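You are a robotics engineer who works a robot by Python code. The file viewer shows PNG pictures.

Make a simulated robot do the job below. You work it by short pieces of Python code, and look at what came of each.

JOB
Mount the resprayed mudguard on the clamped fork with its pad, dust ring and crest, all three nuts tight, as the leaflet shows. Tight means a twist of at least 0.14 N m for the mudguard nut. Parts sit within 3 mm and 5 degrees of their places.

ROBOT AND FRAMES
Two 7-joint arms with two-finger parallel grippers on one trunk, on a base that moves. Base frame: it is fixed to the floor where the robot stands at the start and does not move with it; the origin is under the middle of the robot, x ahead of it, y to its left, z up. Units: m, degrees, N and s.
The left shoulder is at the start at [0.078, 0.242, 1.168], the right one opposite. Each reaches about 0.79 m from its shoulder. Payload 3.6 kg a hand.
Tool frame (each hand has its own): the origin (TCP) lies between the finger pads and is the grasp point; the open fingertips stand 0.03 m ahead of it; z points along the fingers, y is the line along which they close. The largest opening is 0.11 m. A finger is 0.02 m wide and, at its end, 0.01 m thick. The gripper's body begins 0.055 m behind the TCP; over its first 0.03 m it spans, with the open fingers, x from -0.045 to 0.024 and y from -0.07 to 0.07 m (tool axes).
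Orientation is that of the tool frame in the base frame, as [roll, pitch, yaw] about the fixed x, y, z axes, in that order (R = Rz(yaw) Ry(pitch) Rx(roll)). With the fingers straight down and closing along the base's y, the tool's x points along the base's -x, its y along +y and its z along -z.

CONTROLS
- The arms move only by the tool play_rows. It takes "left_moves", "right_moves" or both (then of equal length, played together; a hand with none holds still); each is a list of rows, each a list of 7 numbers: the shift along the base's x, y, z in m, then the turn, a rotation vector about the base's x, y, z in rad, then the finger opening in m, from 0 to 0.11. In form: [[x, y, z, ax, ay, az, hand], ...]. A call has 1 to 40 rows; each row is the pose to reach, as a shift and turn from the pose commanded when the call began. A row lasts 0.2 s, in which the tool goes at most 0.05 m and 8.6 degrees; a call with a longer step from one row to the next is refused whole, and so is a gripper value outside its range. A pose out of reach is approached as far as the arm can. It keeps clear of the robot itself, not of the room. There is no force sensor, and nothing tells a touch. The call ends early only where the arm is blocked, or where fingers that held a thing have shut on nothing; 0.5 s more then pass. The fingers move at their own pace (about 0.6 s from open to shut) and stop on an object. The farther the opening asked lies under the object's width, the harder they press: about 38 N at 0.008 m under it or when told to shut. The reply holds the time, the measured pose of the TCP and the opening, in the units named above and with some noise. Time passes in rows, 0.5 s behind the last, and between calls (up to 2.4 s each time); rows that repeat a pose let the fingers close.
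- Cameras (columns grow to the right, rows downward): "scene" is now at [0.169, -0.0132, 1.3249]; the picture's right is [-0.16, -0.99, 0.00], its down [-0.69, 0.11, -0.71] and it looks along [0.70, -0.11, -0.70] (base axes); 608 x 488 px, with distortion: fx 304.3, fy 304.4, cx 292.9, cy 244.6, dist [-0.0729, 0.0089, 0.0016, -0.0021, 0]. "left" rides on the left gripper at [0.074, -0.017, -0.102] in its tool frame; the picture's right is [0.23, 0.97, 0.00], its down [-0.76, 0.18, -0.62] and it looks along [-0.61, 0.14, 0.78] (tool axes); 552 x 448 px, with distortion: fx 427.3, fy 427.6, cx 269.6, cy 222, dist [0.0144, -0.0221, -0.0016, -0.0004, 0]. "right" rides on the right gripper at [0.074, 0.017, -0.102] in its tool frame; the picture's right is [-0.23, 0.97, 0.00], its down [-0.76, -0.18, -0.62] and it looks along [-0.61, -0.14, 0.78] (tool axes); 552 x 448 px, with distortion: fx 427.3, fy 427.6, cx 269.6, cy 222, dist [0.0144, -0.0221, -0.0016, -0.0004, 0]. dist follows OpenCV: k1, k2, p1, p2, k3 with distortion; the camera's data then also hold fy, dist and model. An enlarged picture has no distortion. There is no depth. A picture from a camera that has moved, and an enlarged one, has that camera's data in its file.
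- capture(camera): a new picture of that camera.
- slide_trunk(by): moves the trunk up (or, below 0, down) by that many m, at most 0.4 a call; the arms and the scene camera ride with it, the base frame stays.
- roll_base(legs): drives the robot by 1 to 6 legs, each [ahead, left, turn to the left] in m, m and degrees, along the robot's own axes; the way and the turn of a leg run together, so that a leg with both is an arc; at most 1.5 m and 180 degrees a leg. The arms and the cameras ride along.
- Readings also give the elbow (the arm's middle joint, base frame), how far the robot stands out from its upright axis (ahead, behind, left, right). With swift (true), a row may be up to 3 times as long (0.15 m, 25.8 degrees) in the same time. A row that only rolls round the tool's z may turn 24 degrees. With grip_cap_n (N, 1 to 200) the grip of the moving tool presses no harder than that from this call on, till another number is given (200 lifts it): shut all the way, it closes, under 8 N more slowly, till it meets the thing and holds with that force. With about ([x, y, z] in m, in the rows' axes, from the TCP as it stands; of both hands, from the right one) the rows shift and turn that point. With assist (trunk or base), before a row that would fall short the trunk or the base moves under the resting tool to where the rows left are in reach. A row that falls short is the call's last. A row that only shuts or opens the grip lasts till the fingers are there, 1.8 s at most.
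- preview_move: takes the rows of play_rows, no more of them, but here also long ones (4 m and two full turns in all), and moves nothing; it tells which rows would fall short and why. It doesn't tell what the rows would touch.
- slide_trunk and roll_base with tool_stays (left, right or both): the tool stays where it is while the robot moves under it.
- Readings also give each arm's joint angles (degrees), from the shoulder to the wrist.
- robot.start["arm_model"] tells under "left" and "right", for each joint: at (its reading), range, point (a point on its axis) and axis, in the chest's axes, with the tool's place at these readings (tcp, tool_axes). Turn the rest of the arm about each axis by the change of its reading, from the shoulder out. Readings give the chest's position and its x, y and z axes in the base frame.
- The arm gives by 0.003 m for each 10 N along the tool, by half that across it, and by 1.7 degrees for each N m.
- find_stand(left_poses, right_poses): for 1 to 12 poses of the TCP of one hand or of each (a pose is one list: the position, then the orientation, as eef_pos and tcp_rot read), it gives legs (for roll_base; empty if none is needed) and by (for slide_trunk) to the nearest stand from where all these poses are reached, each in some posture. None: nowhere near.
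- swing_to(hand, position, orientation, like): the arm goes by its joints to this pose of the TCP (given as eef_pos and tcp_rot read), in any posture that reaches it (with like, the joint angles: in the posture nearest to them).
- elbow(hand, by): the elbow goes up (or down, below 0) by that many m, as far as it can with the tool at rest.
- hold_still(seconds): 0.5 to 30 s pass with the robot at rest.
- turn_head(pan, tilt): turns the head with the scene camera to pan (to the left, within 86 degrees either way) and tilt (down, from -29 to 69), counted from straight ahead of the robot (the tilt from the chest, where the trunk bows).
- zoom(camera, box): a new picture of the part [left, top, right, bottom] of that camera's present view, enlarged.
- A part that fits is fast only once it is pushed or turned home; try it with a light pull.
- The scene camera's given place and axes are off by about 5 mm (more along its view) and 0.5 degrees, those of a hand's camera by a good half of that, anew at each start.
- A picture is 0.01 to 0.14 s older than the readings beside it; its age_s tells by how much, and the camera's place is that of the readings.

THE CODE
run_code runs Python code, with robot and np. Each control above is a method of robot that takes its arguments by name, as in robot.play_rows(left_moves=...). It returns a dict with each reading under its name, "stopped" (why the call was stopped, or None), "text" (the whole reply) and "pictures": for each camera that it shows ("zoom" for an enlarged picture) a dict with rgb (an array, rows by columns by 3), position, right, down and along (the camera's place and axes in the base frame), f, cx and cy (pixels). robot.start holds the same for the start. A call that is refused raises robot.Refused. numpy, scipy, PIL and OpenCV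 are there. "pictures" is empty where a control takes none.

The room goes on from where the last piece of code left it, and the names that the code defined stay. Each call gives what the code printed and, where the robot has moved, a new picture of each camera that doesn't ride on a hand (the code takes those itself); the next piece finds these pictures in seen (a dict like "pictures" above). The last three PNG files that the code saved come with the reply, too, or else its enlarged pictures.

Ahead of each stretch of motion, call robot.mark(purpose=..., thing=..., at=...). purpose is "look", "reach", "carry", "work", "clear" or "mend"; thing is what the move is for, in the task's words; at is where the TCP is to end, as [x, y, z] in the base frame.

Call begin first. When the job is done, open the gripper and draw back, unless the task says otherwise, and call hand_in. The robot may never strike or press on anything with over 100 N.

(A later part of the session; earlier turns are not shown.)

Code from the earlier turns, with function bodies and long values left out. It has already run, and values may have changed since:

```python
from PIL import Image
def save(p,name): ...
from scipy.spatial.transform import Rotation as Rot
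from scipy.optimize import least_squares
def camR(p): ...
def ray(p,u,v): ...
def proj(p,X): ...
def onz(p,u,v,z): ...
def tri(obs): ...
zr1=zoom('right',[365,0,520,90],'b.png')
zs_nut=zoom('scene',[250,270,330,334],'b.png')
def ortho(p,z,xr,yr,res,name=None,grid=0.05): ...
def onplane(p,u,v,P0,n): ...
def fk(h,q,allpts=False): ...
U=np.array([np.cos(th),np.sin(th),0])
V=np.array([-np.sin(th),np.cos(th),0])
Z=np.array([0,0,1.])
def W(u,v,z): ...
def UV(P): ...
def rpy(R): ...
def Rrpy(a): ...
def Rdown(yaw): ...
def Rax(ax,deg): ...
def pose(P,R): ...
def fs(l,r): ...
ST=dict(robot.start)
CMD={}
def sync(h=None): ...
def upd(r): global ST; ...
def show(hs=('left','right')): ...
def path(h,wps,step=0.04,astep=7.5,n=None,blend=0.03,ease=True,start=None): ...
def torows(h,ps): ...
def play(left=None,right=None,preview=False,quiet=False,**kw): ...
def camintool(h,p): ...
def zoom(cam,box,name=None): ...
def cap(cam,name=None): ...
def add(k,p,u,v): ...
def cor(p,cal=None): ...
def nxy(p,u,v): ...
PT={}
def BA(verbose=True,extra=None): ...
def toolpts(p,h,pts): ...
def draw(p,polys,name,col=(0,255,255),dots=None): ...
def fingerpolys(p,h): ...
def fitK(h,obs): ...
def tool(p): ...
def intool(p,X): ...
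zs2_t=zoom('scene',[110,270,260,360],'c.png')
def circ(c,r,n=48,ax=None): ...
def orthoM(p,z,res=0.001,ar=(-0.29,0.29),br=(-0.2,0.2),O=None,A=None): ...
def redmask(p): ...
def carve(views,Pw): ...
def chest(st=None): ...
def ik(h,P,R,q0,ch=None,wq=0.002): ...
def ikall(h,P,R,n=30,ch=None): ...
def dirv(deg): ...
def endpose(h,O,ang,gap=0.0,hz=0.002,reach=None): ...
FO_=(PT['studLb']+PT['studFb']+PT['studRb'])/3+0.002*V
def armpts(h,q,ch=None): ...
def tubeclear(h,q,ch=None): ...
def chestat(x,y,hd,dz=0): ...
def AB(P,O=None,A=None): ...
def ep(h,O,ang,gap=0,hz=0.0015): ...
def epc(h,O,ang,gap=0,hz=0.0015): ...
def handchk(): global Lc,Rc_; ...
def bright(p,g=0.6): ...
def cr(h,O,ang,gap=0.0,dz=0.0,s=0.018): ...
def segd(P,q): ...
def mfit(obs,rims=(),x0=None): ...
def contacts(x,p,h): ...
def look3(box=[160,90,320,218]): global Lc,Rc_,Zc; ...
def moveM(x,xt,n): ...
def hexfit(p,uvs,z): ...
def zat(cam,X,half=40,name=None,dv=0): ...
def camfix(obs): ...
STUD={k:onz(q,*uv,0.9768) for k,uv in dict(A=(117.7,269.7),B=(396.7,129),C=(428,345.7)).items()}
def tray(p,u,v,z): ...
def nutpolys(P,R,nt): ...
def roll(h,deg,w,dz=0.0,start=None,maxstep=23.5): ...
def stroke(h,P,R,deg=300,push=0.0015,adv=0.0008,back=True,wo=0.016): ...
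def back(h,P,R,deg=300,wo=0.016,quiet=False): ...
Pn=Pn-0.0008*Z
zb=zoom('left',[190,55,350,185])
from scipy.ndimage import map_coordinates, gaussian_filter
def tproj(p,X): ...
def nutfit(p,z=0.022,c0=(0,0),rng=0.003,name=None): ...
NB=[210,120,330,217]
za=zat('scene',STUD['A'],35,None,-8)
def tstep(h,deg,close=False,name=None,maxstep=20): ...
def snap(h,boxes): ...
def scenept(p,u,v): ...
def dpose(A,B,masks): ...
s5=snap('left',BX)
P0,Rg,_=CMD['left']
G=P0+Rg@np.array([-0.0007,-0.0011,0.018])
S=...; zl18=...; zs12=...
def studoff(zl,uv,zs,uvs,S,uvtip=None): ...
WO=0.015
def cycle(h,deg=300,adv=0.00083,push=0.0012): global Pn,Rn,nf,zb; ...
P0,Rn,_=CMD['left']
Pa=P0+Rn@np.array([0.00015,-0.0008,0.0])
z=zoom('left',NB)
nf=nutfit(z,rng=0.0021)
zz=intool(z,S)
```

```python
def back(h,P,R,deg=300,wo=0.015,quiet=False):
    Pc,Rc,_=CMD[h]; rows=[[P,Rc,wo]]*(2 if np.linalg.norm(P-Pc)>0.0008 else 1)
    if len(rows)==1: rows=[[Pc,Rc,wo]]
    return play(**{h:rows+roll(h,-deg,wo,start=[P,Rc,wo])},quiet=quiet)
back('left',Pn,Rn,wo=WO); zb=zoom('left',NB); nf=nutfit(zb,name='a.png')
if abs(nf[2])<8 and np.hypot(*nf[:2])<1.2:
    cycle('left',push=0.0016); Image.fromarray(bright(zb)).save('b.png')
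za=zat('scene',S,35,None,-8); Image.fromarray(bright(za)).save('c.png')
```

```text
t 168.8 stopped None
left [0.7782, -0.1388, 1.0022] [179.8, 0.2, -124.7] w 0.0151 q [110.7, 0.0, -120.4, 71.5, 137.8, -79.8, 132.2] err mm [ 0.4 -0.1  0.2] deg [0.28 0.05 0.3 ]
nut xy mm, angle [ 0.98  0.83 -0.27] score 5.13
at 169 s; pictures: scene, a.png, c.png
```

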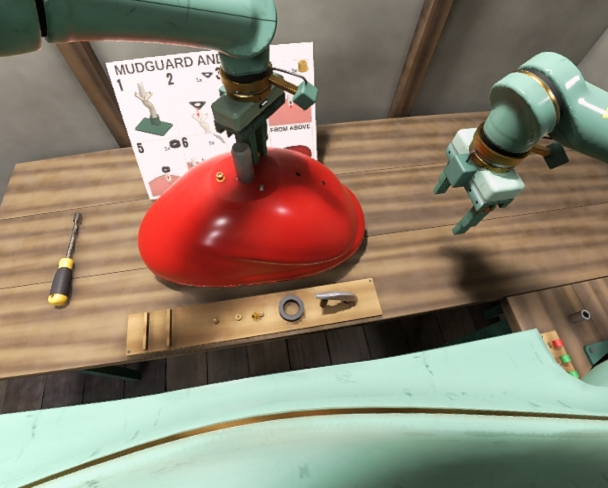

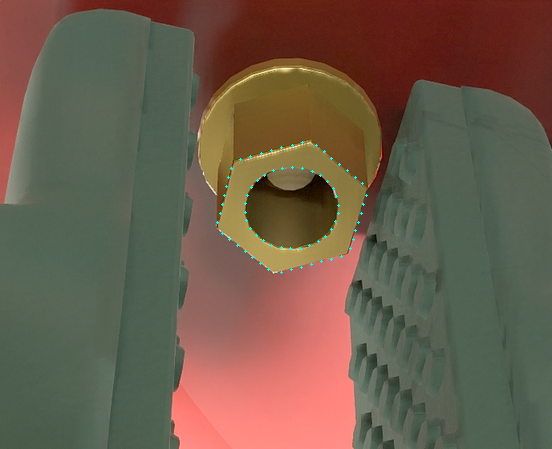

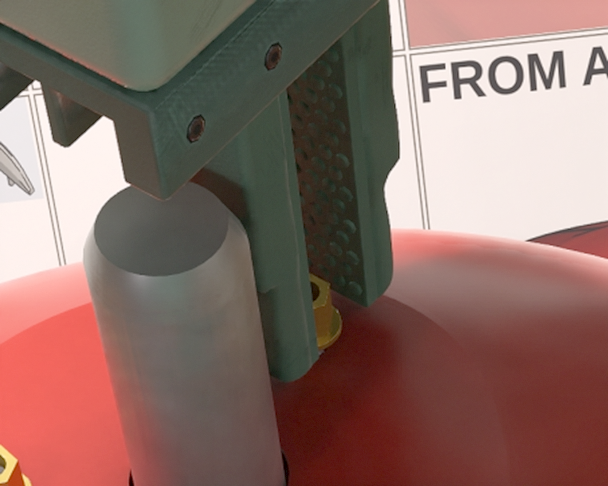

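```python
def depth(p,x):
    """depth of the stud's tip below the nut's top, from the tip disc's edge"""
    im=bright(p).astype(float).mean(2); g=gaussian_filter(im,1.0); a=np.radians(np.linspace(125,235,15)); best=[]
    for dz in np.arange(0.0005,0.0075,0.00005):
        f=lambda r: map_coordinates(g,tproj(p,np.c_[x[0]/1000+r*np.cos(a),x[1]/1000+r*np.sin(a),np.full(len(a),0.022+dz)]).T[::-1],order=1).mean()
        best.append((f(0.00175)-f(0.00215),dz))
    return round(max(best)[1]*1000,2)
print('first nut tight',depth(s5[2],[0.28,0.15]),'now',depth(zb,nf))
Pn=Pn+Rn@np.array([0.0004,0.0005,0])
robot.mark(purpose='work',thing='second nut',at=list(Pn))
for i in range(5):
    w=cycle('left'); dp=depth(zb,nf); print('depth',dp); Image.fromarray(bright(zb)).save('a.png')
    if abs(nf[2])>6 or w>0.0096 or np.hypot(*nf[:2])>1.7 or dp<2.2: break
za=zat('scene',S,35,None,-8); Image.fromarray(bright(za)).save('c.png')
```

```text
first nut tight 1.7 now 5.9
t 172.3 stopped None
left [0.7764, -0.1381, 1.0018] [179.8, 0.1, -65.3] w 0.009 q [80.1, 3.5, -71.8, 71.8, 113.1, -125.5, -145.5] err mm [-0.8  0.7  1. ] deg [ 0.01  0.22 -0.3 ]
nut xy mm, angle [ 0.53  0.41 -0.28] score 5.1
depth 5.1
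t 179.4 stopped None
left [0.776, -0.1385, 1.0007] [179.9, 0.3, -65.1] w 0.0091 q [79.9, 3.5, -72.0, 71.8, 112.9, -125.2, -145.4] err mm [-1.2  0.3  0.7] deg [ 0.23  0.22 -0.1 ]
nut xy mm, angle [ 0.98  0.14 -1.12] score 4.88
depth 4.2
t 186.4 stopped None
left [0.7766, -0.1386, 1.0] [179.9, 0.3, -65.2] w 0.0091 q [80.0, 3.5, -72.1, 71.8, 113.0, -125.3, -145.4] err mm [-0.6  0.2  0.9] deg [ 0.23  0.22 -0.2 ]
nut xy mm, angle [ 0.54  0.06 -0.31] score 5.23
depth 3.4
t 193.4 stopped None
left [0.7778, -0.1374, 0.9994] [179.8, 0.4, -65.0] w 0.009 q [79.3, 3.3, -71.2, 71.7, 112.5, -126.0, -145.2] err mm [0.6 1.4 1.1] deg [0.28 0.35 0.  ]
nut xy mm, angle [0.05 0.   0.6 ] score 5.12
depth 2.6
t 200.4 stopped None
left [0.7763, -0.1376, 0.999] [179.9, 0.0, -65.4] w 0.009 q [79.0, 3.3, -71.0, 71.6, 112.2, -125.9, -145.7] err mm [-0.9  1.2  1.5] deg [-0.04  0.09 -0.4 ]
nut xy mm, angle [ 0.87 -0.15 -0.39] score 5.32
depth 1.75
at 204 s; pictures: scene, a.png, c.png
```

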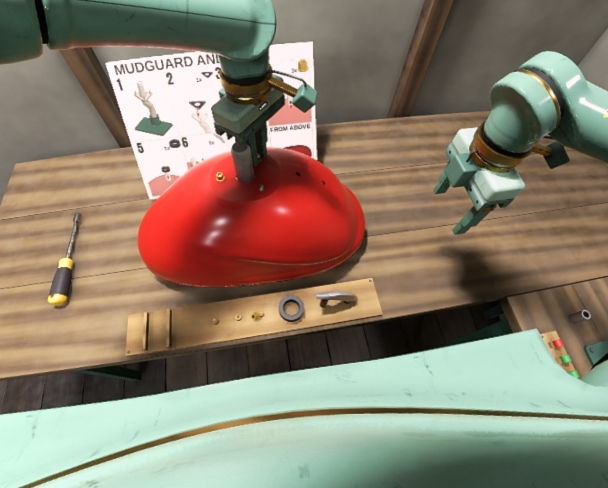

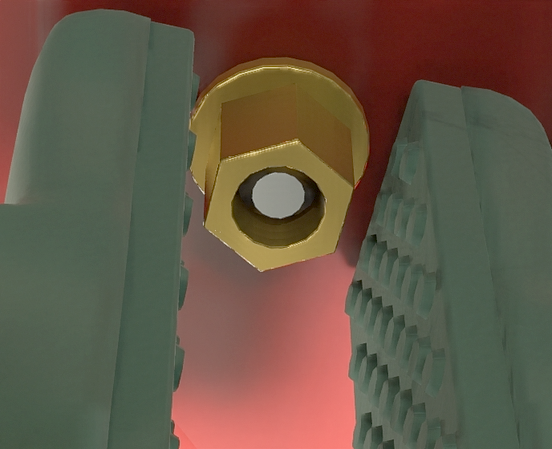

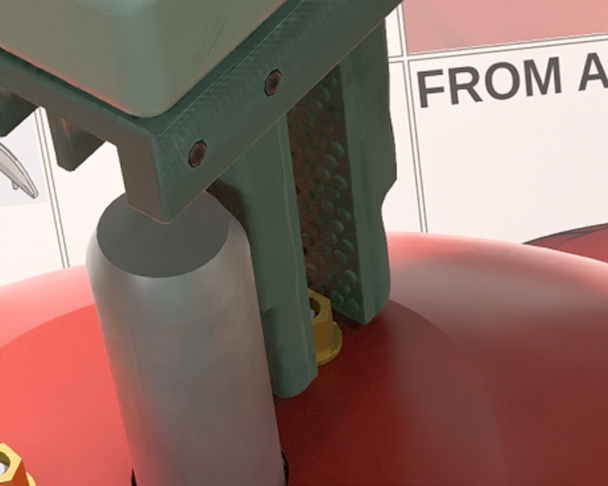

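```python
def tighten(h,first):
    tot=0; dg=first
    for i in range(12):
        x,w=tstep(h,dg,i==0,'a.png'); tot+=dg
        if x[2]<-9 or x[2]>12 or ST['stopped']: break
        dg=16 if x[2]>-2 else 14+x[2]
    print('turned',tot); return x
robot.mark(purpose='work',thing='second nut',at=list(Pn))
x=tighten('left',28); La=cap('left','b.png')
```

```text
nut xy mm, angle [  1.25  -0.22 -10.55] score 4.58
   width 0.0095 hand lag 0.13 0.1 q7 108.2 None
turned 28
at 206 s; pictures: scene, a.png, b.png
```

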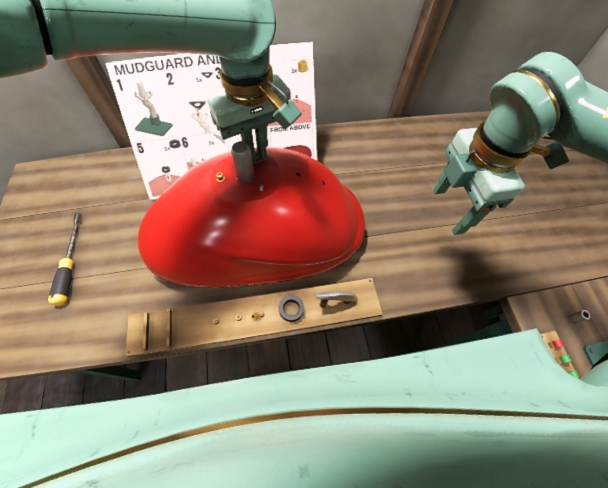

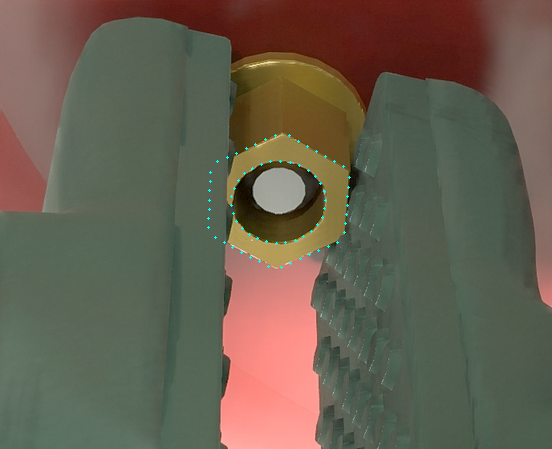

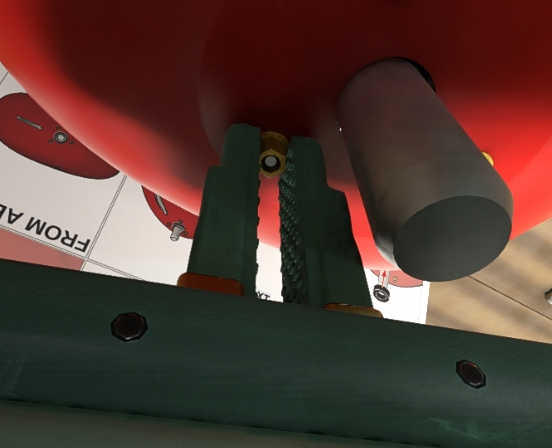

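```python
x,w=tstep('left',5)
BX=[[0,100,160,270],[345,255,425,320],NB]; MK=[[20,40,400,400],[130,120,420,330],[235,150,325,260]]
s4=snap('left',BX); P,R,_=CMD['left']; play(left=[[P,R,0.016]]); s5b=snap('left',BX)
Image.fromarray(np.hstack([bright(s4[0]),bright(s4[1])])).save('a.png')
dpose(s5b,s4,MK); nf=nutfit(s5b[2],rng=0.0021); print(depth(s5b[2],nf))
zs_n3b=zoom('scene',[232,295,282,335],'b.png')
```

```text
nut xy mm, angle [  0.85  -0.19 -13.81] score 4.76
   width 0.0097 hand lag 0.26 0.3 q7 104.1 None
t 207.6 stopped None
left [0.776, -0.1384, 0.9984] [179.9, 0.2, -158.3] w 0.0158 q [106.1, 2.5, -113.3, 72.4, 131.3, -85.2, 103.6] err mm [-1.2  0.4  0.6] deg [ 0.17 -0.15 -0.3 ]
tool shift mm [-0.91 -0.2   0.02] turn deg [ 0.014 -0.022 -0.693] sd [0.03 0.02 0.05 0.01 0.01 0.01] n 36 rms 0.47
nut xy mm, angle [ -0.04  -0.37 -15.84] score 5.38
1.8
at 208 s; pictures: scene, a.png, b.png
```

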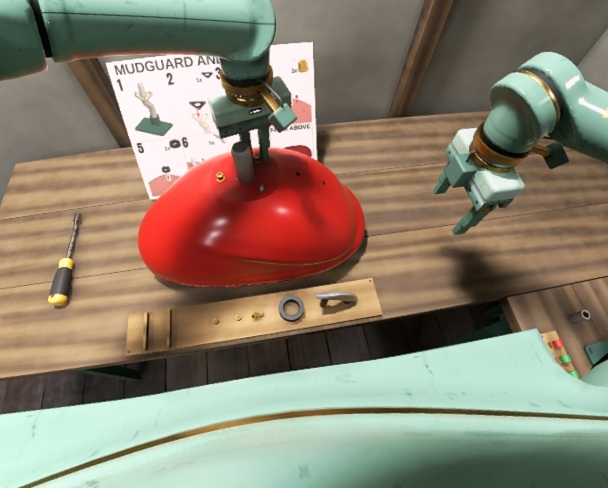

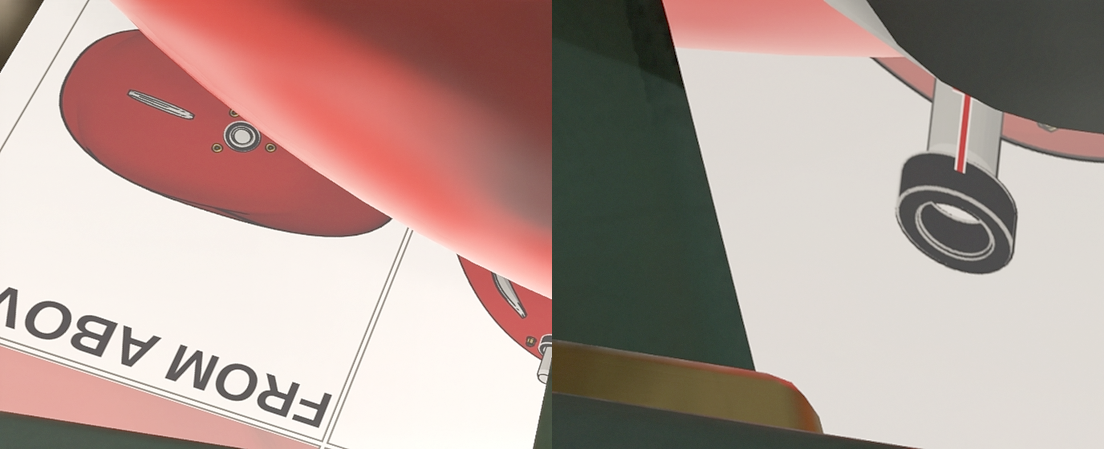

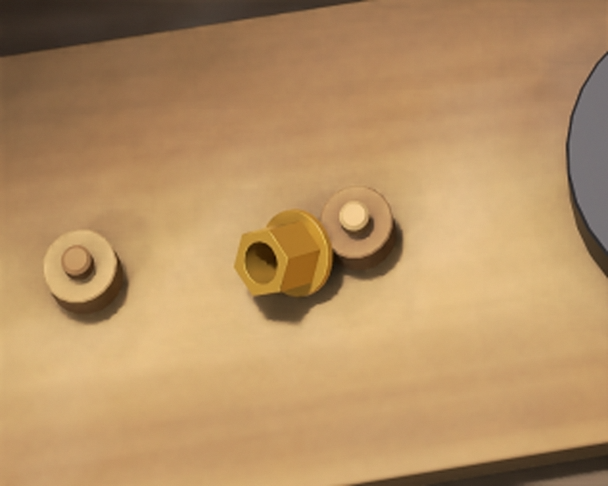

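```python
def hexpt(i,z): a=np.radians(60*i); return np.array([0.00572*np.cos(a),0.00572*np.sin(a),z])
t3=camfix([(zs_n3b,PT['peg3'],353.5,215.5),(zs_n3b,PT['peg2'],76,259.5)])
def shifted(p,t): q=cor(p); q['position']=q['position']+t; return q
q3=shifted(zs_n3b,t3)
obs=[(q3,hexpt(i,0),uv,.1) for i,uv in enumerate([(244,234),(271,229),(288,257),(279,290),(251,295),(234,265)])]
obs+=[(q3,hexpt(i,0.0081),uv,.15) for i,uv in((1,(299,222)),(2,(316,251)),(3,(307,284)))]+[(q3,np.zeros(3),(260,262.5),.1)]
for p,a,b in((zs_nut,(480.5,194),(492,197)),(zr1,(117.5,193),(99,201.5)),(zs2_t,(342.5,229),(356,223))):
    obs+=[(cor(p),np.zeros(3),a,.3),(cor(p),np.array([0,0,0.0086]),b,.4)]
def n3fit(obs,x0s):
    def res(x):
        R=Rot.from_rotvec(x[3:]).as_matrix()
        return np.concatenate([(proj(q,x[:3]+R@X)[0]-uv)/q['f']*np.linalg.norm(x[:3]-q['position'])*1000/s for q,X,uv,s in obs])
    s=min((least_squares(res,x0,x_scale=[.001]*3+[.1]*3) for x0 in x0s),key=lambda s:s.cost); R=Rot.from_rotvec(s.x[3:]).as_matrix()
    print(s.x[:3],'axis',R[:,2],'tilt',np.degrees(np.arccos(-R[2,2])).round(1),'az',np.degrees(np.arctan2(R[1,2],R[0,2])).round(1),s.fun.round(1)); return s.x[:3],R
N3,RN3=n3fit(obs,[np.r_[PT['nut3'],Rot.from_matrix(Rax([-0.77,-0.63,0],40)@Rdown(y)).as_rotvec()] for y in range(0,360,60)])
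ZTR=0.7728
for k in range(6):
    R=RN3@Rax(Z,60*k); low=min((N3+R@[sx*0.01,sy*0.0165,0.007])[2] for sx in(1,-1) for sy in(1,-1))-ZTR
    print(k,'x',R[:,0].round(2),'y',R[:,1].round(2),'lowest tip corner mm',round(low*1000,1),'peg tip',(R.T@(PT['peg3']-N3)*1000).round(1))
print('flange low',(N3+RN3[:,2]*0.0095)[2]-0.007*np.sqrt(1-RN3[2,2]**2)-ZTR)
```

```text
cam shift [ 0.1019 -0.5235 -0.1596] [-0.3 -0.4  0.4  0.4  0.1 -0.5 -0.2]
[ 0.5475 -0.1234  0.7853] axis [ 0.3415 -0.5039 -0.7934] tilt 37.5 az -55.9 [-3.2 -2.1 -1.3 -0.6  1.4  1.3  0.   1.7 -0.5 -0.3 -2.7  1.2  1.3 -0.   3.  -0.3  2.2 -0.4  0.8 -1.2  0.4 -0.5 -0.   0.2 -1.   1.2  0.1 -1.8  1.3
 -0.6  1.6  2.2]
0 x [0.83 0.56 0.  ] y [ 0.44 -0.66  0.61] lowest tip corner mm -3.2 peg tip [-1.9 12.7 10.3]
1 x [ 0.8  -0.29  0.53] y [-0.5  -0.81  0.3 ] lowest tip corner mm -3.4 peg tip [10.   7.9 10.3]
2 x [-0.03 -0.85  0.53] y [-0.94 -0.15 -0.31] lowest tip corner mm -3.4 peg tip [11.9 -4.7 10.3]
3 x [-0.83 -0.56 -0.  ] y [-0.44  0.66 -0.61] lowest tip corner mm -3.2 peg tip [  1.9 -12.7  10.3]
4 x [-0.8   0.29 -0.53] y [ 0.5   0.81 -0.3 ] lowest tip corner mm -3.4 peg tip [-10.   -7.9  10.3]
5 x [ 0.03  0.85 -0.53] y [0.94 0.15 0.31] lowest tip corner mm -3.4 peg tip [-11.9   4.7  10.3]
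flange low 0.0006525074600360892
at 208 s; pictures: none, as the robot has not moved
```

```python
R3g=RN3@Rax(Z,300); want=np.array([0.0045,0,0.0245])
G=N3-R3g@want-np.array([-0.0005,0.0008,0.003])
P,R,_=CMD['left']
robot.mark(purpose='reach',thing='third nut',at=list(G))
Rm=Rot.from_rotvec(Rot.from_matrix(R3g@Rdown(-30).T).as_rotvec()*0.35).as_matrix()@Rdown(-30)
pl=path('left',[(P+0.02*Z,),(P+0.095*Z,Rdown(15)),(P+0.095*Z-0.10*U+0.02*V,Rdown(-15)),(G-0.03*R3g[:,2]+0.15*Z+0.01*U,Rm),(G-0.05*R3g[:,2],R3g),(G-0.022*R3g[:,2],R3g)],blend=0.02,astep=8.3)
pv=play(left=pl,preview=True)
if 'every row' in pv['text']: r=play(left=pl); print(ST['left_elbow'])
L23=cap('left','a.png'); zl23=zoom('left',[200,50,340,164]); nt=intool(zl23,N3); print(nt*1000)
nf=nutfit(zl23,z=nt[2],c0=nt[:2],rng=0.003,name='b.png')
```

```text
every row is in reach
t 211.9 stopped None
left [0.5309, -0.1025, 0.8229] [158.7, 31.7, 87.7] w 0.0158 q [70.5, 37.9, -125.7, 128.5, 15.8, -53.5, 48.7] err mm [-1.   2.1  1.4] deg [ 0.04 -0.18 -0.08]
[0.4931, 0.2506, 1.1022]
[ 2.8694  1.4727 47.9253]
nut xy mm, angle [ 5.85 -1.03 -1.55] score 4.3
at 212 s; pictures: scene, a.png, b.png
```

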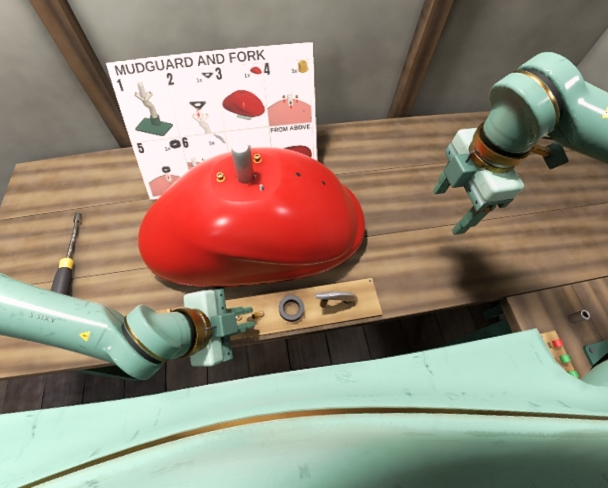

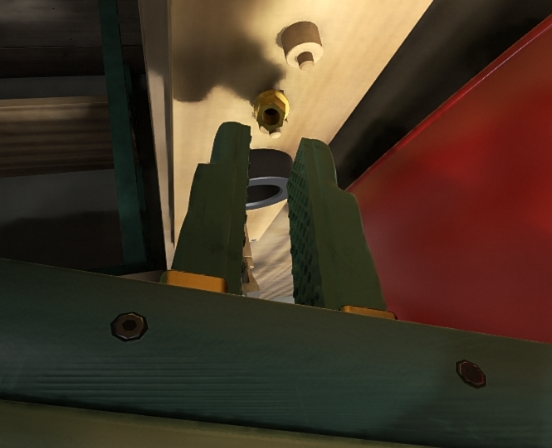

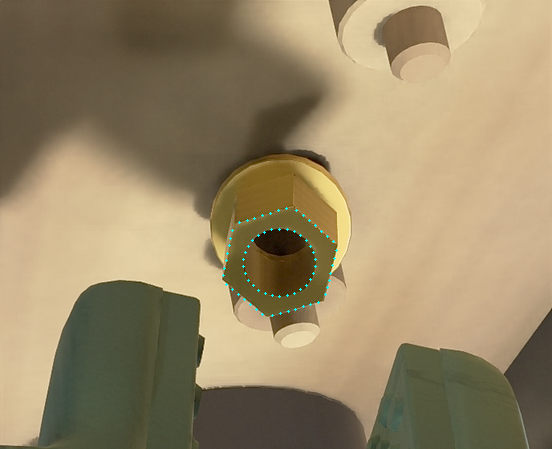

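```python
t=camfix([(zl23,N3,279.5,262.5),(zl23,PT['peg3'],297,338),(zl23,PT['peg2'],423,68)])
print(intool(zl23,N3-t)*1000)
zs=zoom('scene',[222,292,282,340]); P_,R_=tool(zl23); P_=P_+t
w=0.0079+0.0007
tips=[P_+np.array([[.0095,s*w,0],[.0095,s*w,.0295],[-.0095,s*w,.0295],[-.0095,s*w,0]])@R_.T for s in(1,-1)]
draw(cor(zs),tips,'a.png',dots=[N3,PT['peg3']]);
qh=shifted(zl23,t)
o2=obs+[(qh,hexpt(i+5,0),uv,.1) for i,uv in enumerate([(293,207),(337,243),(325,299),(267,317),(223,280),(235,226)])]+[(qh,hexpt(5,0.0081),(294,173),.1),(qh,np.array([0,0,0.0081]),(281.5,224),.1)]
N3b,RN3b=n3fit(o2,[np.r_[N3,Rot.from_matrix(RN3).as_rotvec()]]); print(Rot.from_matrix(R_.T@RN3b@Rax(Z,300)).as_rotvec(degrees=True))
```

```text
cam shift [ 1.2951 -0.6519  2.7182] [ 1.2  2.5  1.  -0.3 -1.8 -1.7  1.3 -0.7  2.7]
[ 4.8043 -0.4878 49.305 ]
[ 0.5475 -0.1234  0.7847] axis [ 0.3397 -0.4922 -0.8015] tilt 36.7 az -55.4 [-3.5 -0.7 -1.2 -0.1  2.1  1.2  1.   2.   0.2  0.9 -2.7  2.9  0.7  0.5  2.8 -0.1  2.2 -0.   1.1 -0.4  0.2  0.5 -0.4  1.1 -1.4  0.8  0.1 -2.3  1.8
 -0.3  1.7  2.6  1.6  0.1  1.9  2.3 -0.   0.2  1.9 -1.3  1.9 -0.5  1.7 -1.2 -0.6 -0.8 -0.7  2.4]
[ 0.3165  0.8113 -1.0322]
at 212 s; pictures: a.png
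```

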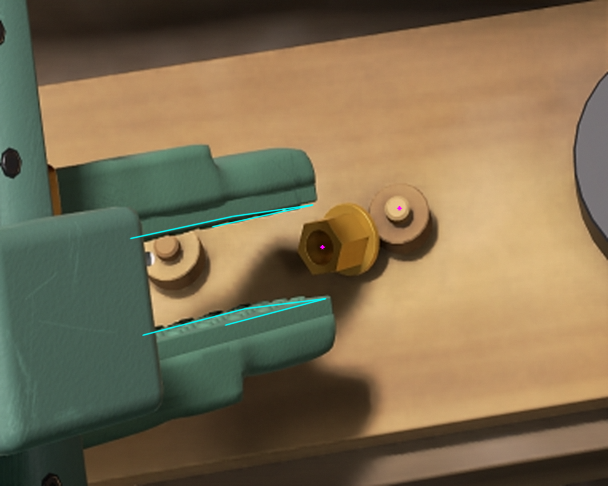

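```python
P0,R0_,_=CMD['left']; G=P0+R0_@np.array([0.0006,-0.00095,0.0243]); Rg=R0_@Rax(Z,-1.2)
robot.mark(purpose='reach',thing='third nut',at=list(G))
r=play(left=path('left',[(G,Rg)],n=4))
z=zoom('left',[210,100,330,197]); nf=nutfit(z,z=0.0243,c0=(0.005,0),rng=0.0024,name='a.png')
if abs(nf[0]-5)<1.3 and abs(nf[1])<1.0:
    r=play(left=[[G,Rg,0.0]],grip_cap_n=20)
    z=zoom('left',[210,100,330,197]); nf=nutfit(z,z=0.0243,c0=(0.005,0),rng=0.0024,name='b.png')
zs=zoom('scene',[222,292,282,340],'c.png')
```

```text
t 213.0 stopped None
left [0.5391, -0.1145, 0.804] [159.3, 32.1, 89.0] w 0.0159 q [67.6, 35.0, -124.1, 123.5, 15.0, -51.9, 49.5] err mm [-0.3  2.   2.4] deg [ 0.07 -0.26 -0.04]
nut xy mm, angle [ 4.79 -0.01 -0.37] score 4.29
t 214.2 stopped None
left [0.5393, -0.1158, 0.8031] [159.3, 32.2, 89.0] w 0.0095 q [67.6, 35.0, -124.1, 123.3, 15.0, -51.6, 49.4] err mm [-0.1  0.7  1.5] deg [-0.03 -0.26 -0.04]
nut xy mm, angle [ 4.03 -0.07 -1.25] score 3.59
at 214 s; pictures: scene, a.png, b.png, c.png
```

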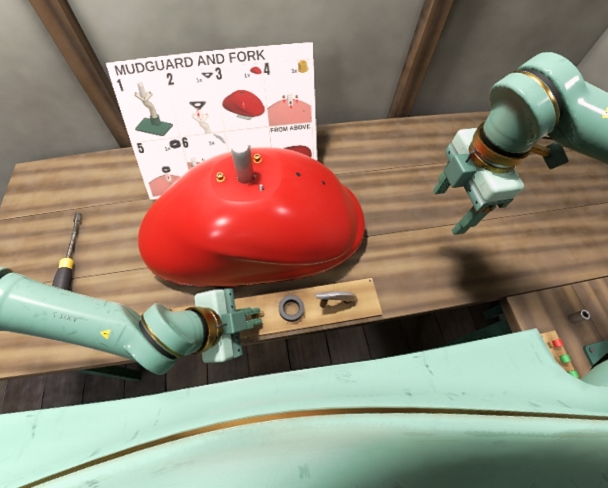

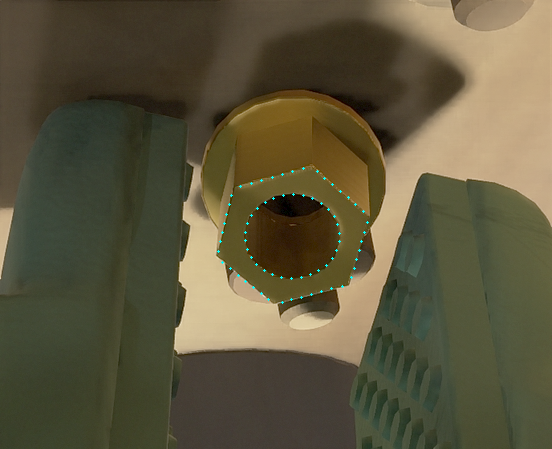

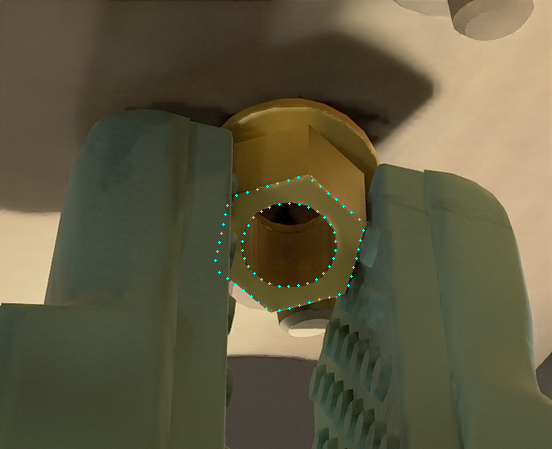

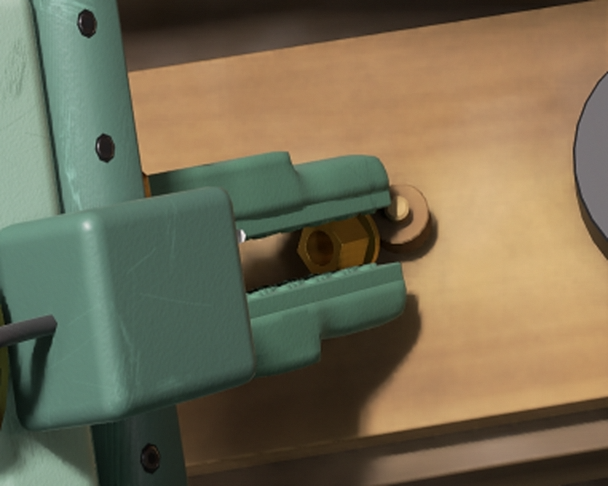

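```python
S=STUD['C']; Rs=Rdown(55); H=S-Rs@np.array([0.0043,0,0])+0.046*Z
robot.mark(purpose='carry',thing='third nut',at=list(H-0.02*Z))
pl=path('left',[(G-0.025*Rg[:,2]+0.01*Z,),(W(0.535,-0.17,0.98),Rdown(-45)),(H+0.035*Z-0.06*U+0.01*V,Rdown(30)),(H+0.012*Z,Rs),(H,)],blend=0.015,astep=8.3)
pv=play(left=pl,preview=True)
if 'every row' in pv['text']: r=play(left=pl)
zl18=zoom('left',[190,50,350,180]); nf=nutfit(zl18,z=0.0237,c0=(0.0043,0),rng=0.0018); Image.fromarray(bright(zl18)).save('b.png'); zs12=zat('scene',S,35,None,-8); Image.fromarray(bright(zs12)).save('c.png'); print(intool(zl18,S)*1000)
```

```text
every row is in reach
t 219.0 stopped None
left [0.7156, -0.1435, 1.0226] [179.8, 0.2, -125.1] w 0.0095 q [117.7, 4.2, -119.9, 90.3, 134.6, -75.3, 142.8] err mm [-0.6  0.7 -0.2] deg [ 0.28  0.05 -0.1 ]
nut xy mm, angle [ 4.43 -0.2   1.92] score 3.86
[ 5.7172  0.1985 49.1149]
at 219 s; pictures: scene, b.png, c.png
```

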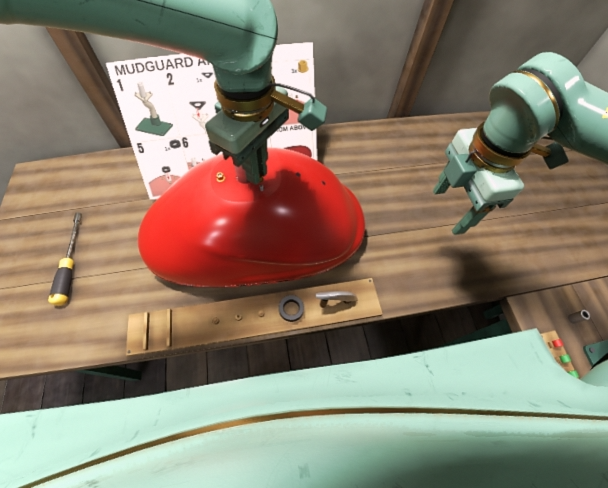

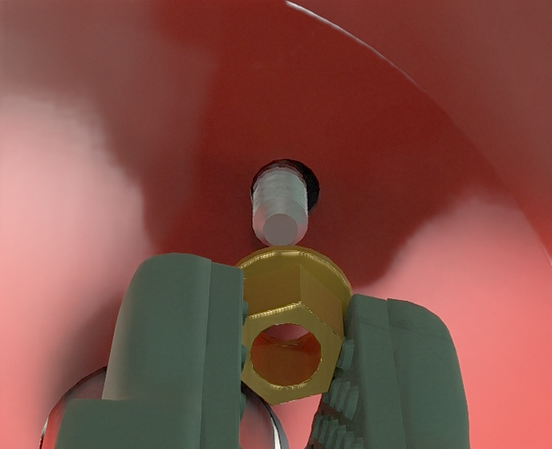

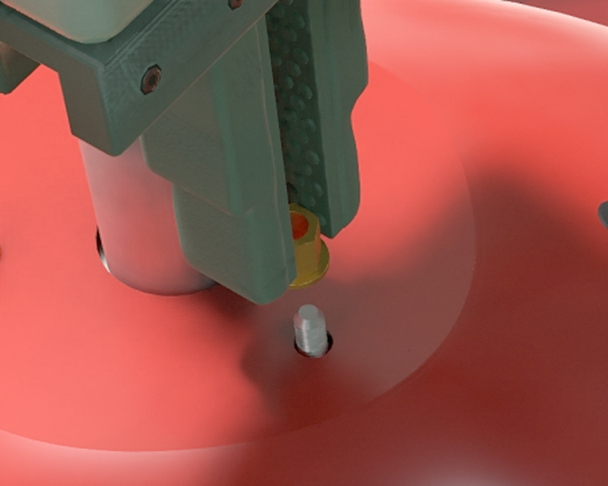

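```python
st_=studoff(zl18,(280.3,229.5),zs12,(308.5,311),S)
P_,R_=tool(zl18); Pfix=onz(cor(zs12),308.5,311,S[2])-R_@st_; nt=np.array([nf[0],nf[1],23.7])/1000
def nutpolys(P,R,nt):
    top=P+R@nt; ax=R[:,2]; hexp=[top+R@[0.00577*np.cos(a),0.00577*np.sin(a),0] for a in np.radians(np.arange(0,361,60))]
    return [np.array(hexp),circ(top+ax*0.0081,0.007,ax=ax)]
def brt(p): q=cor(p); q['rgb']=bright(p); return q
draw(brt(zs12),nutpolys(Pfix,R_,nt),'a.png'); draw(brt(zl18),nutpolys(P_,R_,nt),'b.png');
```

```text
stud in tool [ 5.468  -0.7469 49.1149] tips in scene [array([297.3, 275.6]), array([332.8, 238. ])]
at 219 s; pictures: a.png, b.png
```

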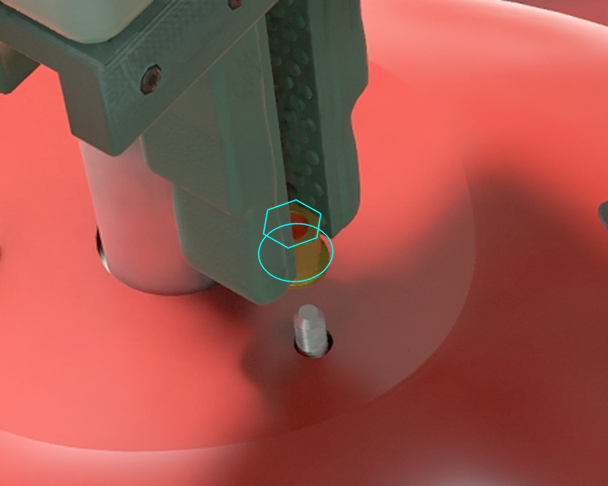

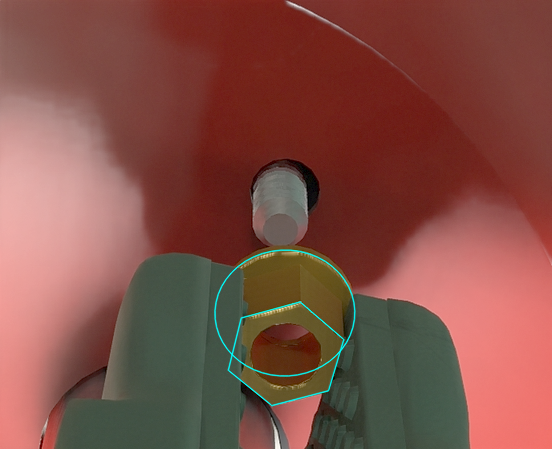

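```python
P0,Rn,_=CMD['left']; Pa=P0+Rn@np.array([0.00155,-0.0004,0.0]); e=np.array([0.0041,-0.0002,0])
robot.mark(purpose='carry',thing='third nut',at=list(Pa-0.0197*Z))
r=play(left=[[Pa-dz*Z,Rn,0.0] for dz in(0.005,0.011,0.015,0.018,0.0197)]); z=zoom('left',[210,100,330,197]); nf=nutfit(z,z=0.0237,c0=(0.0043,0),rng=0.0018,name='a.png'); zz=intool(z,S); print(zz*1000)
za=zat('scene',S,35,None,-8); Image.fromarray(bright(za)).save('c.png')
```

```text
t 220.3 stopped None
left [0.7155, -0.145, 1.0065] [-180.0, 0.3, -125.3] w 0.0095 q [115.7, 3.6, -120.8, 90.1, 132.1, -73.4, 143.0] err mm [-0.1  0.7  3.4] deg [ 0.25 -0.17 -0.3 ]
nut xy mm, angle [ 4.   -0.14 -0.43] score 3.89
[ 3.5647  0.0146 31.3558]
at 220 s; pictures: scene, a.png, c.png
```

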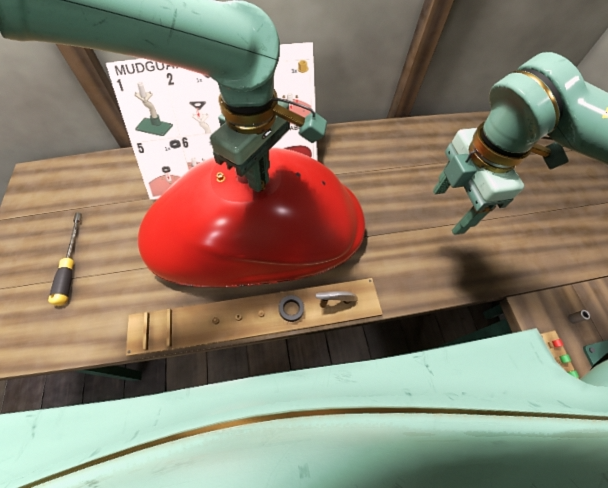

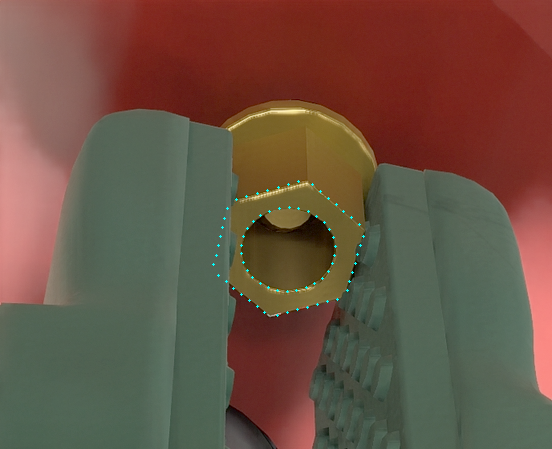

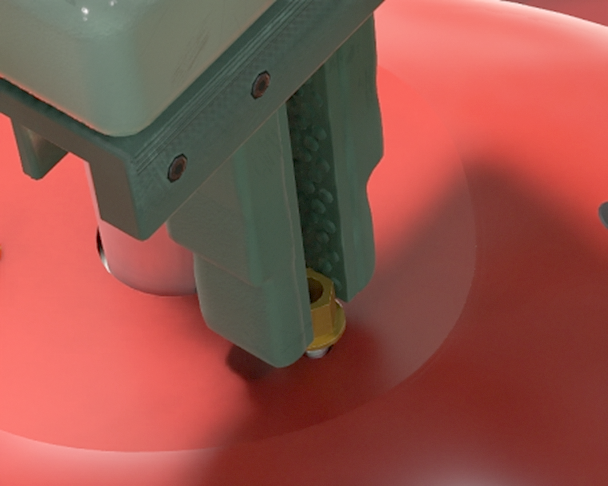

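```python
P,R,_=CMD['left']; e=np.array([0.0038,-0.00015,0]); Cn=P+R@e
robot.mark(purpose='work',thing='third nut',at=list(Cn))
rows=[[Cn-R@Rax(Z,a)@e,R@Rax(Z,a),0.0] for a in np.arange(1,16)*8.0]
Rm=rows[-1][1]; Pn=np.array([Cn[0],Cn[1],1.0020])
rows+=[[rows[-1][0]+0.001*Z,Rm,WO],[Pn,Rm,WO]]
r=play(left=rows,grip_cap_n=200)
zb=zoom('left',NB); nf=nutfit(zb,name='a.png'); print(depth(zb,nf))
za=zat('scene',S,35,None,-8); Image.fromarray(bright(za)).save('c.png')
```

```text
t 224.3 stopped None
left [0.712, -0.1487, 1.0027] [179.9, 0.3, 115.2] w 0.0151 q [98.9, 9.7, -99.8, 90.6, 121.6, -96.4, 36.7] err mm [-1.6  0.2  0.7] deg [-0.23 -0.22  0.2 ]
nut xy mm, angle [-0.31 -0.2  -2.7 ] score 3.84
6.4
at 224 s; pictures: scene, a.png, c.png
```

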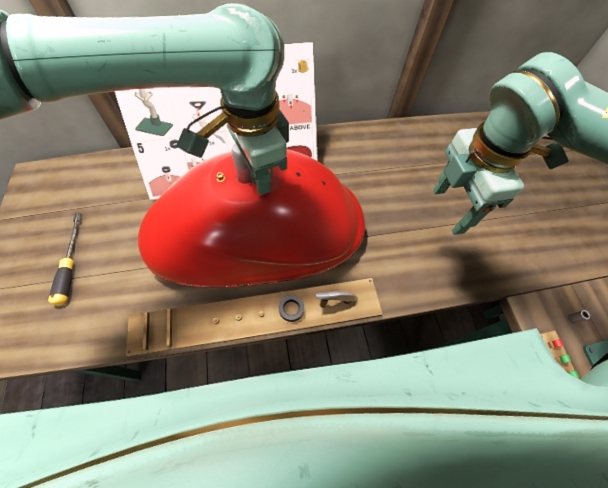

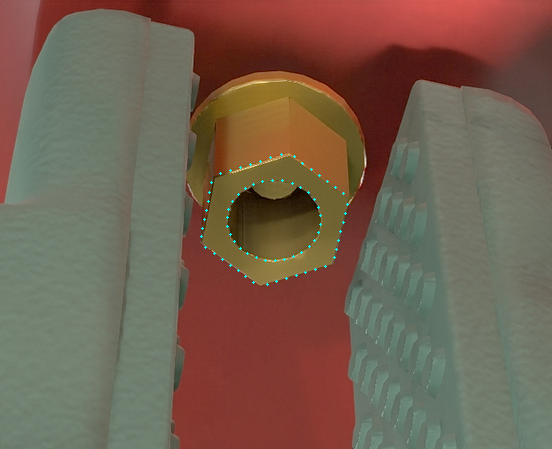

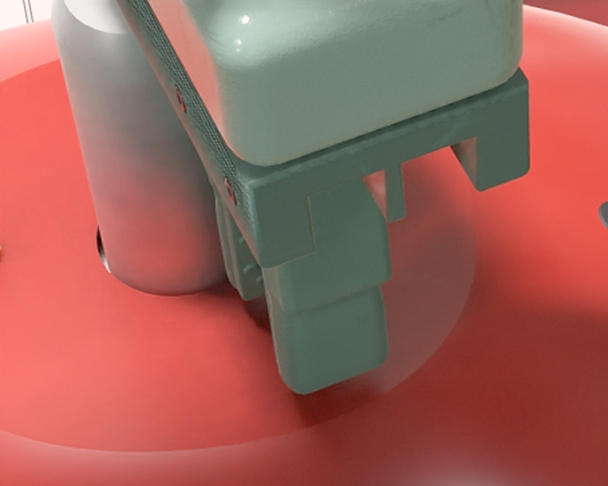

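```python
robot.mark(purpose='work',thing='third nut',at=list(Pn))
stroke('left',Pn,Rm,180,push=0.0014,adv=0.0005); Pn=Pn-0.0007*Z
back('left',Pn,Rn,300,wo=WO,quiet=True); zb=zoom('left',NB); nf=nutfit(zb); dp=depth(zb,nf); print('depth',dp)
for i in range(4):
    if abs(nf[2])>6 or np.hypot(*nf[:2])>1.7 or dp<2.8 or ST['stopped']: break
    w=cycle('left'); dp=depth(zb,nf); print('depth',dp)
Image.fromarray(bright(zb)).save('a.png')
```

```text
t 226.7 stopped None
left [0.7124, -0.1471, 1.0021] [-179.8, 0.0, -65.2] w 0.0087 q [77.3, 8.1, -73.2, 90.4, 117.5, -129.9, -129.1] err mm [-1.2  1.8  1.5] deg [ 0.08 -0.18 -0.2 ]
nut xy mm, angle [ 0.54 -0.37 -0.66] score 5.11
depth 5.85
t 233.8 stopped None
left [0.7134, -0.1483, 1.0008] [179.8, 0.1, -65.1] w 0.0091 q [77.2, 7.9, -72.8, 89.9, 118.1, -130.7, -128.9] err mm [-0.2  0.6  0.7] deg [ 0.01  0.22 -0.1 ]
nut xy mm, angle [ 0.21  0.05 -0.47] score 5.06
depth 5.05
t 241.2 stopped None
left [0.7136, -0.1472, 1.0023] [-180.0, -0.2, -65.1] w 0.0088 q [76.6, 8.1, -72.5, 90.5, 117.2, -130.5, -129.1] err mm [0.  1.7 3. ] deg [-0.18 -0.08 -0.1 ]
nut xy mm, angle [-0.13  0.11 -0.68] score 5.11
depth 4.2
t 248.1 stopped None
left [0.7122, -0.1494, 1.0001] [-180.0, 0.1, -65.6] w 0.0091 q [77.0, 8.0, -73.1, 90.0, 117.3, -129.9, -129.8] err mm [-1.4 -0.5  1.7] deg [ 0.09  0.04 -0.6 ]
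nut xy mm, angle [ 0.33 -0.12  1.01] score 5.12
depth 3.35
t 255.1 stopped None
left [0.7132, -0.1486, 0.9994] [179.8, 0.0, -65.5] w 0.0092 q [76.8, 8.1, -72.9, 90.1, 117.2, -130.0, -129.8] err mm [-0.4  0.3  1.8] deg [-0.08  0.18 -0.5 ]
nut xy mm, angle [ 0.01 -0.06  0.12] score 5.16
depth 2.5
at 259 s; pictures: scene, a.png
```

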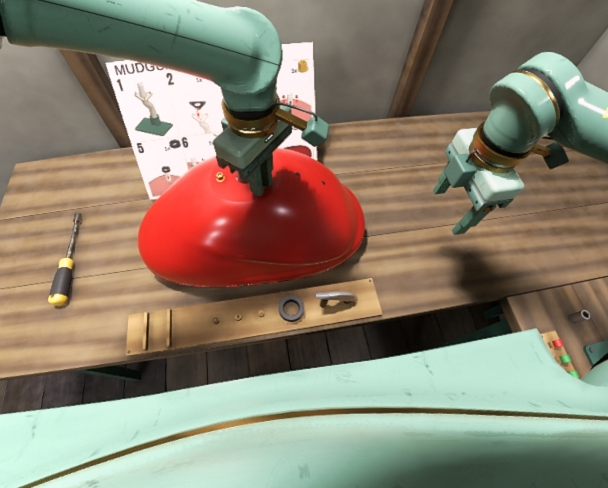

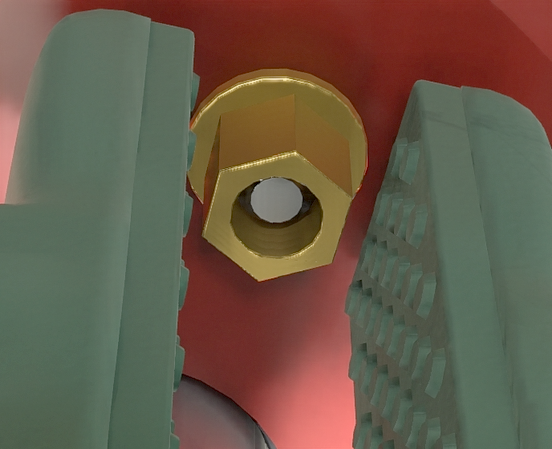

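```python
robot.mark(purpose='work',thing='third nut',at=list(Pn))
x=tighten('left',280); La=cap('left','b.png')
```

```text
nut xy mm, angle [-0.28 -0.26 -1.99] score 4.88
   width 0.009 hand lag -0.22 -0.2 q7 -111.4 None
nut xy mm, angle [-0.25 -0.19 -2.22] score 3.5
   width 0.009 hand lag -0.13 -0.1 q7 -126.1 None
nut xy mm, angle [-0.17 -0.28 -3.86] score 2.97
   width 0.009 hand lag 0.08 0.08 q7 -136.8 None
nut xy mm, angle [ 0.04 -0.29 -4.07] score 3.19
   width 0.0091 hand lag 0.17 0.22 q7 -145.2 None
nut xy mm, angle [  0.57  -0.29 -10.24] score 3.45
   width 0.0093 hand lag 0.46 0.45 q7 -154.1 None
turned 327.84778573981276
at 264 s; pictures: scene, a.png, b.png
```

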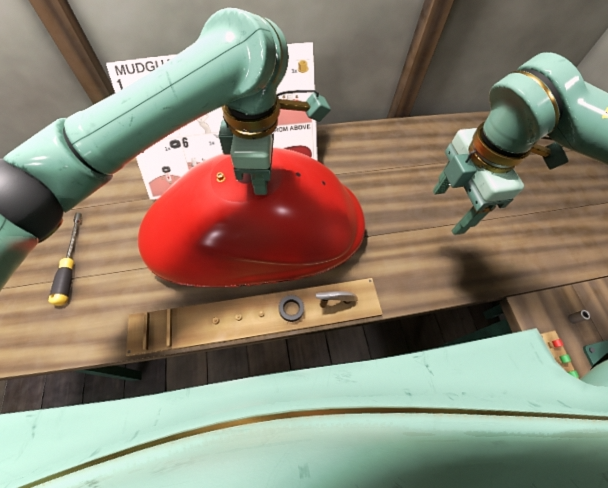

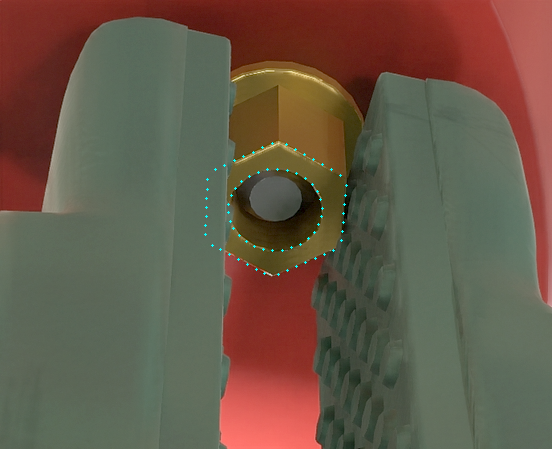

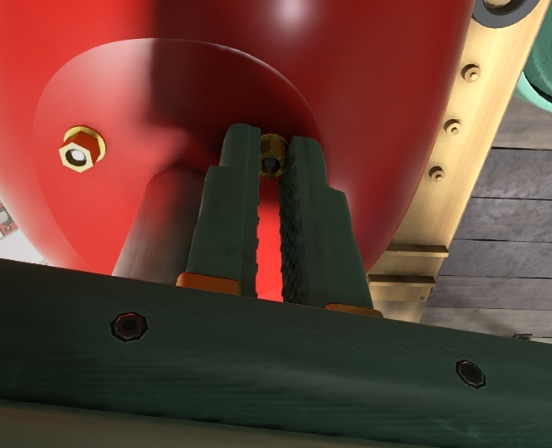

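```python
x,w=tstep('left',5)
def scenept(p,u,v):
    q=cor(p); X=onz(q,u,v,0.975)
    return X if np.linalg.norm((X-FO_)[:2])<0.06 else onz(q,u,v,0.78)
BX=[[380,55,540,185],[30,110,130,191],NB]; MK=[[150,20,370,440],[170,80,420,350],[235,150,325,260]]
s4=snap('left',BX); P,R,_=CMD['left']; play(left=[[P,R,0.016]]); s5c=snap('left',BX)
dpose(s5c,s4,MK); nf=nutfit(s5c[2],rng=0.0021); print(depth(s5c[2],nf))
zs_r=zoom('scene',[270,265,370,345],'a.png'); zs_c=zoom('scene',[306,275,366,323],'b.png'); R16=cap('right','c.png')
```

```text
nut xy mm, angle [  0.6   -0.24 -16.09] score 3.74
   width 0.0098 hand lag 0.19 0.15 q7 -158.9 None
t 265.6 stopped None
left [0.7128, -0.1504, 0.9976] [179.9, 0.1, -97.9] w 0.0158 q [72.7, 6.6, -68.3, 89.8, 117.3, -137.0, -159.2] err mm [-0.8 -1.5  0.5] deg [ 0.11  0.09 -0.05]
tool shift mm [-0.53  0.06 -0.71] turn deg [ 0.204  0.04  -0.378] sd [0.04 0.02 0.04 0.01 0.02 0.02] n 31 rms 1.24
nut xy mm, angle [ -0.28  -0.14 -17.36] score 4.74
1.7
at 266 s; pictures: scene, a.png, b.png, c.png
```

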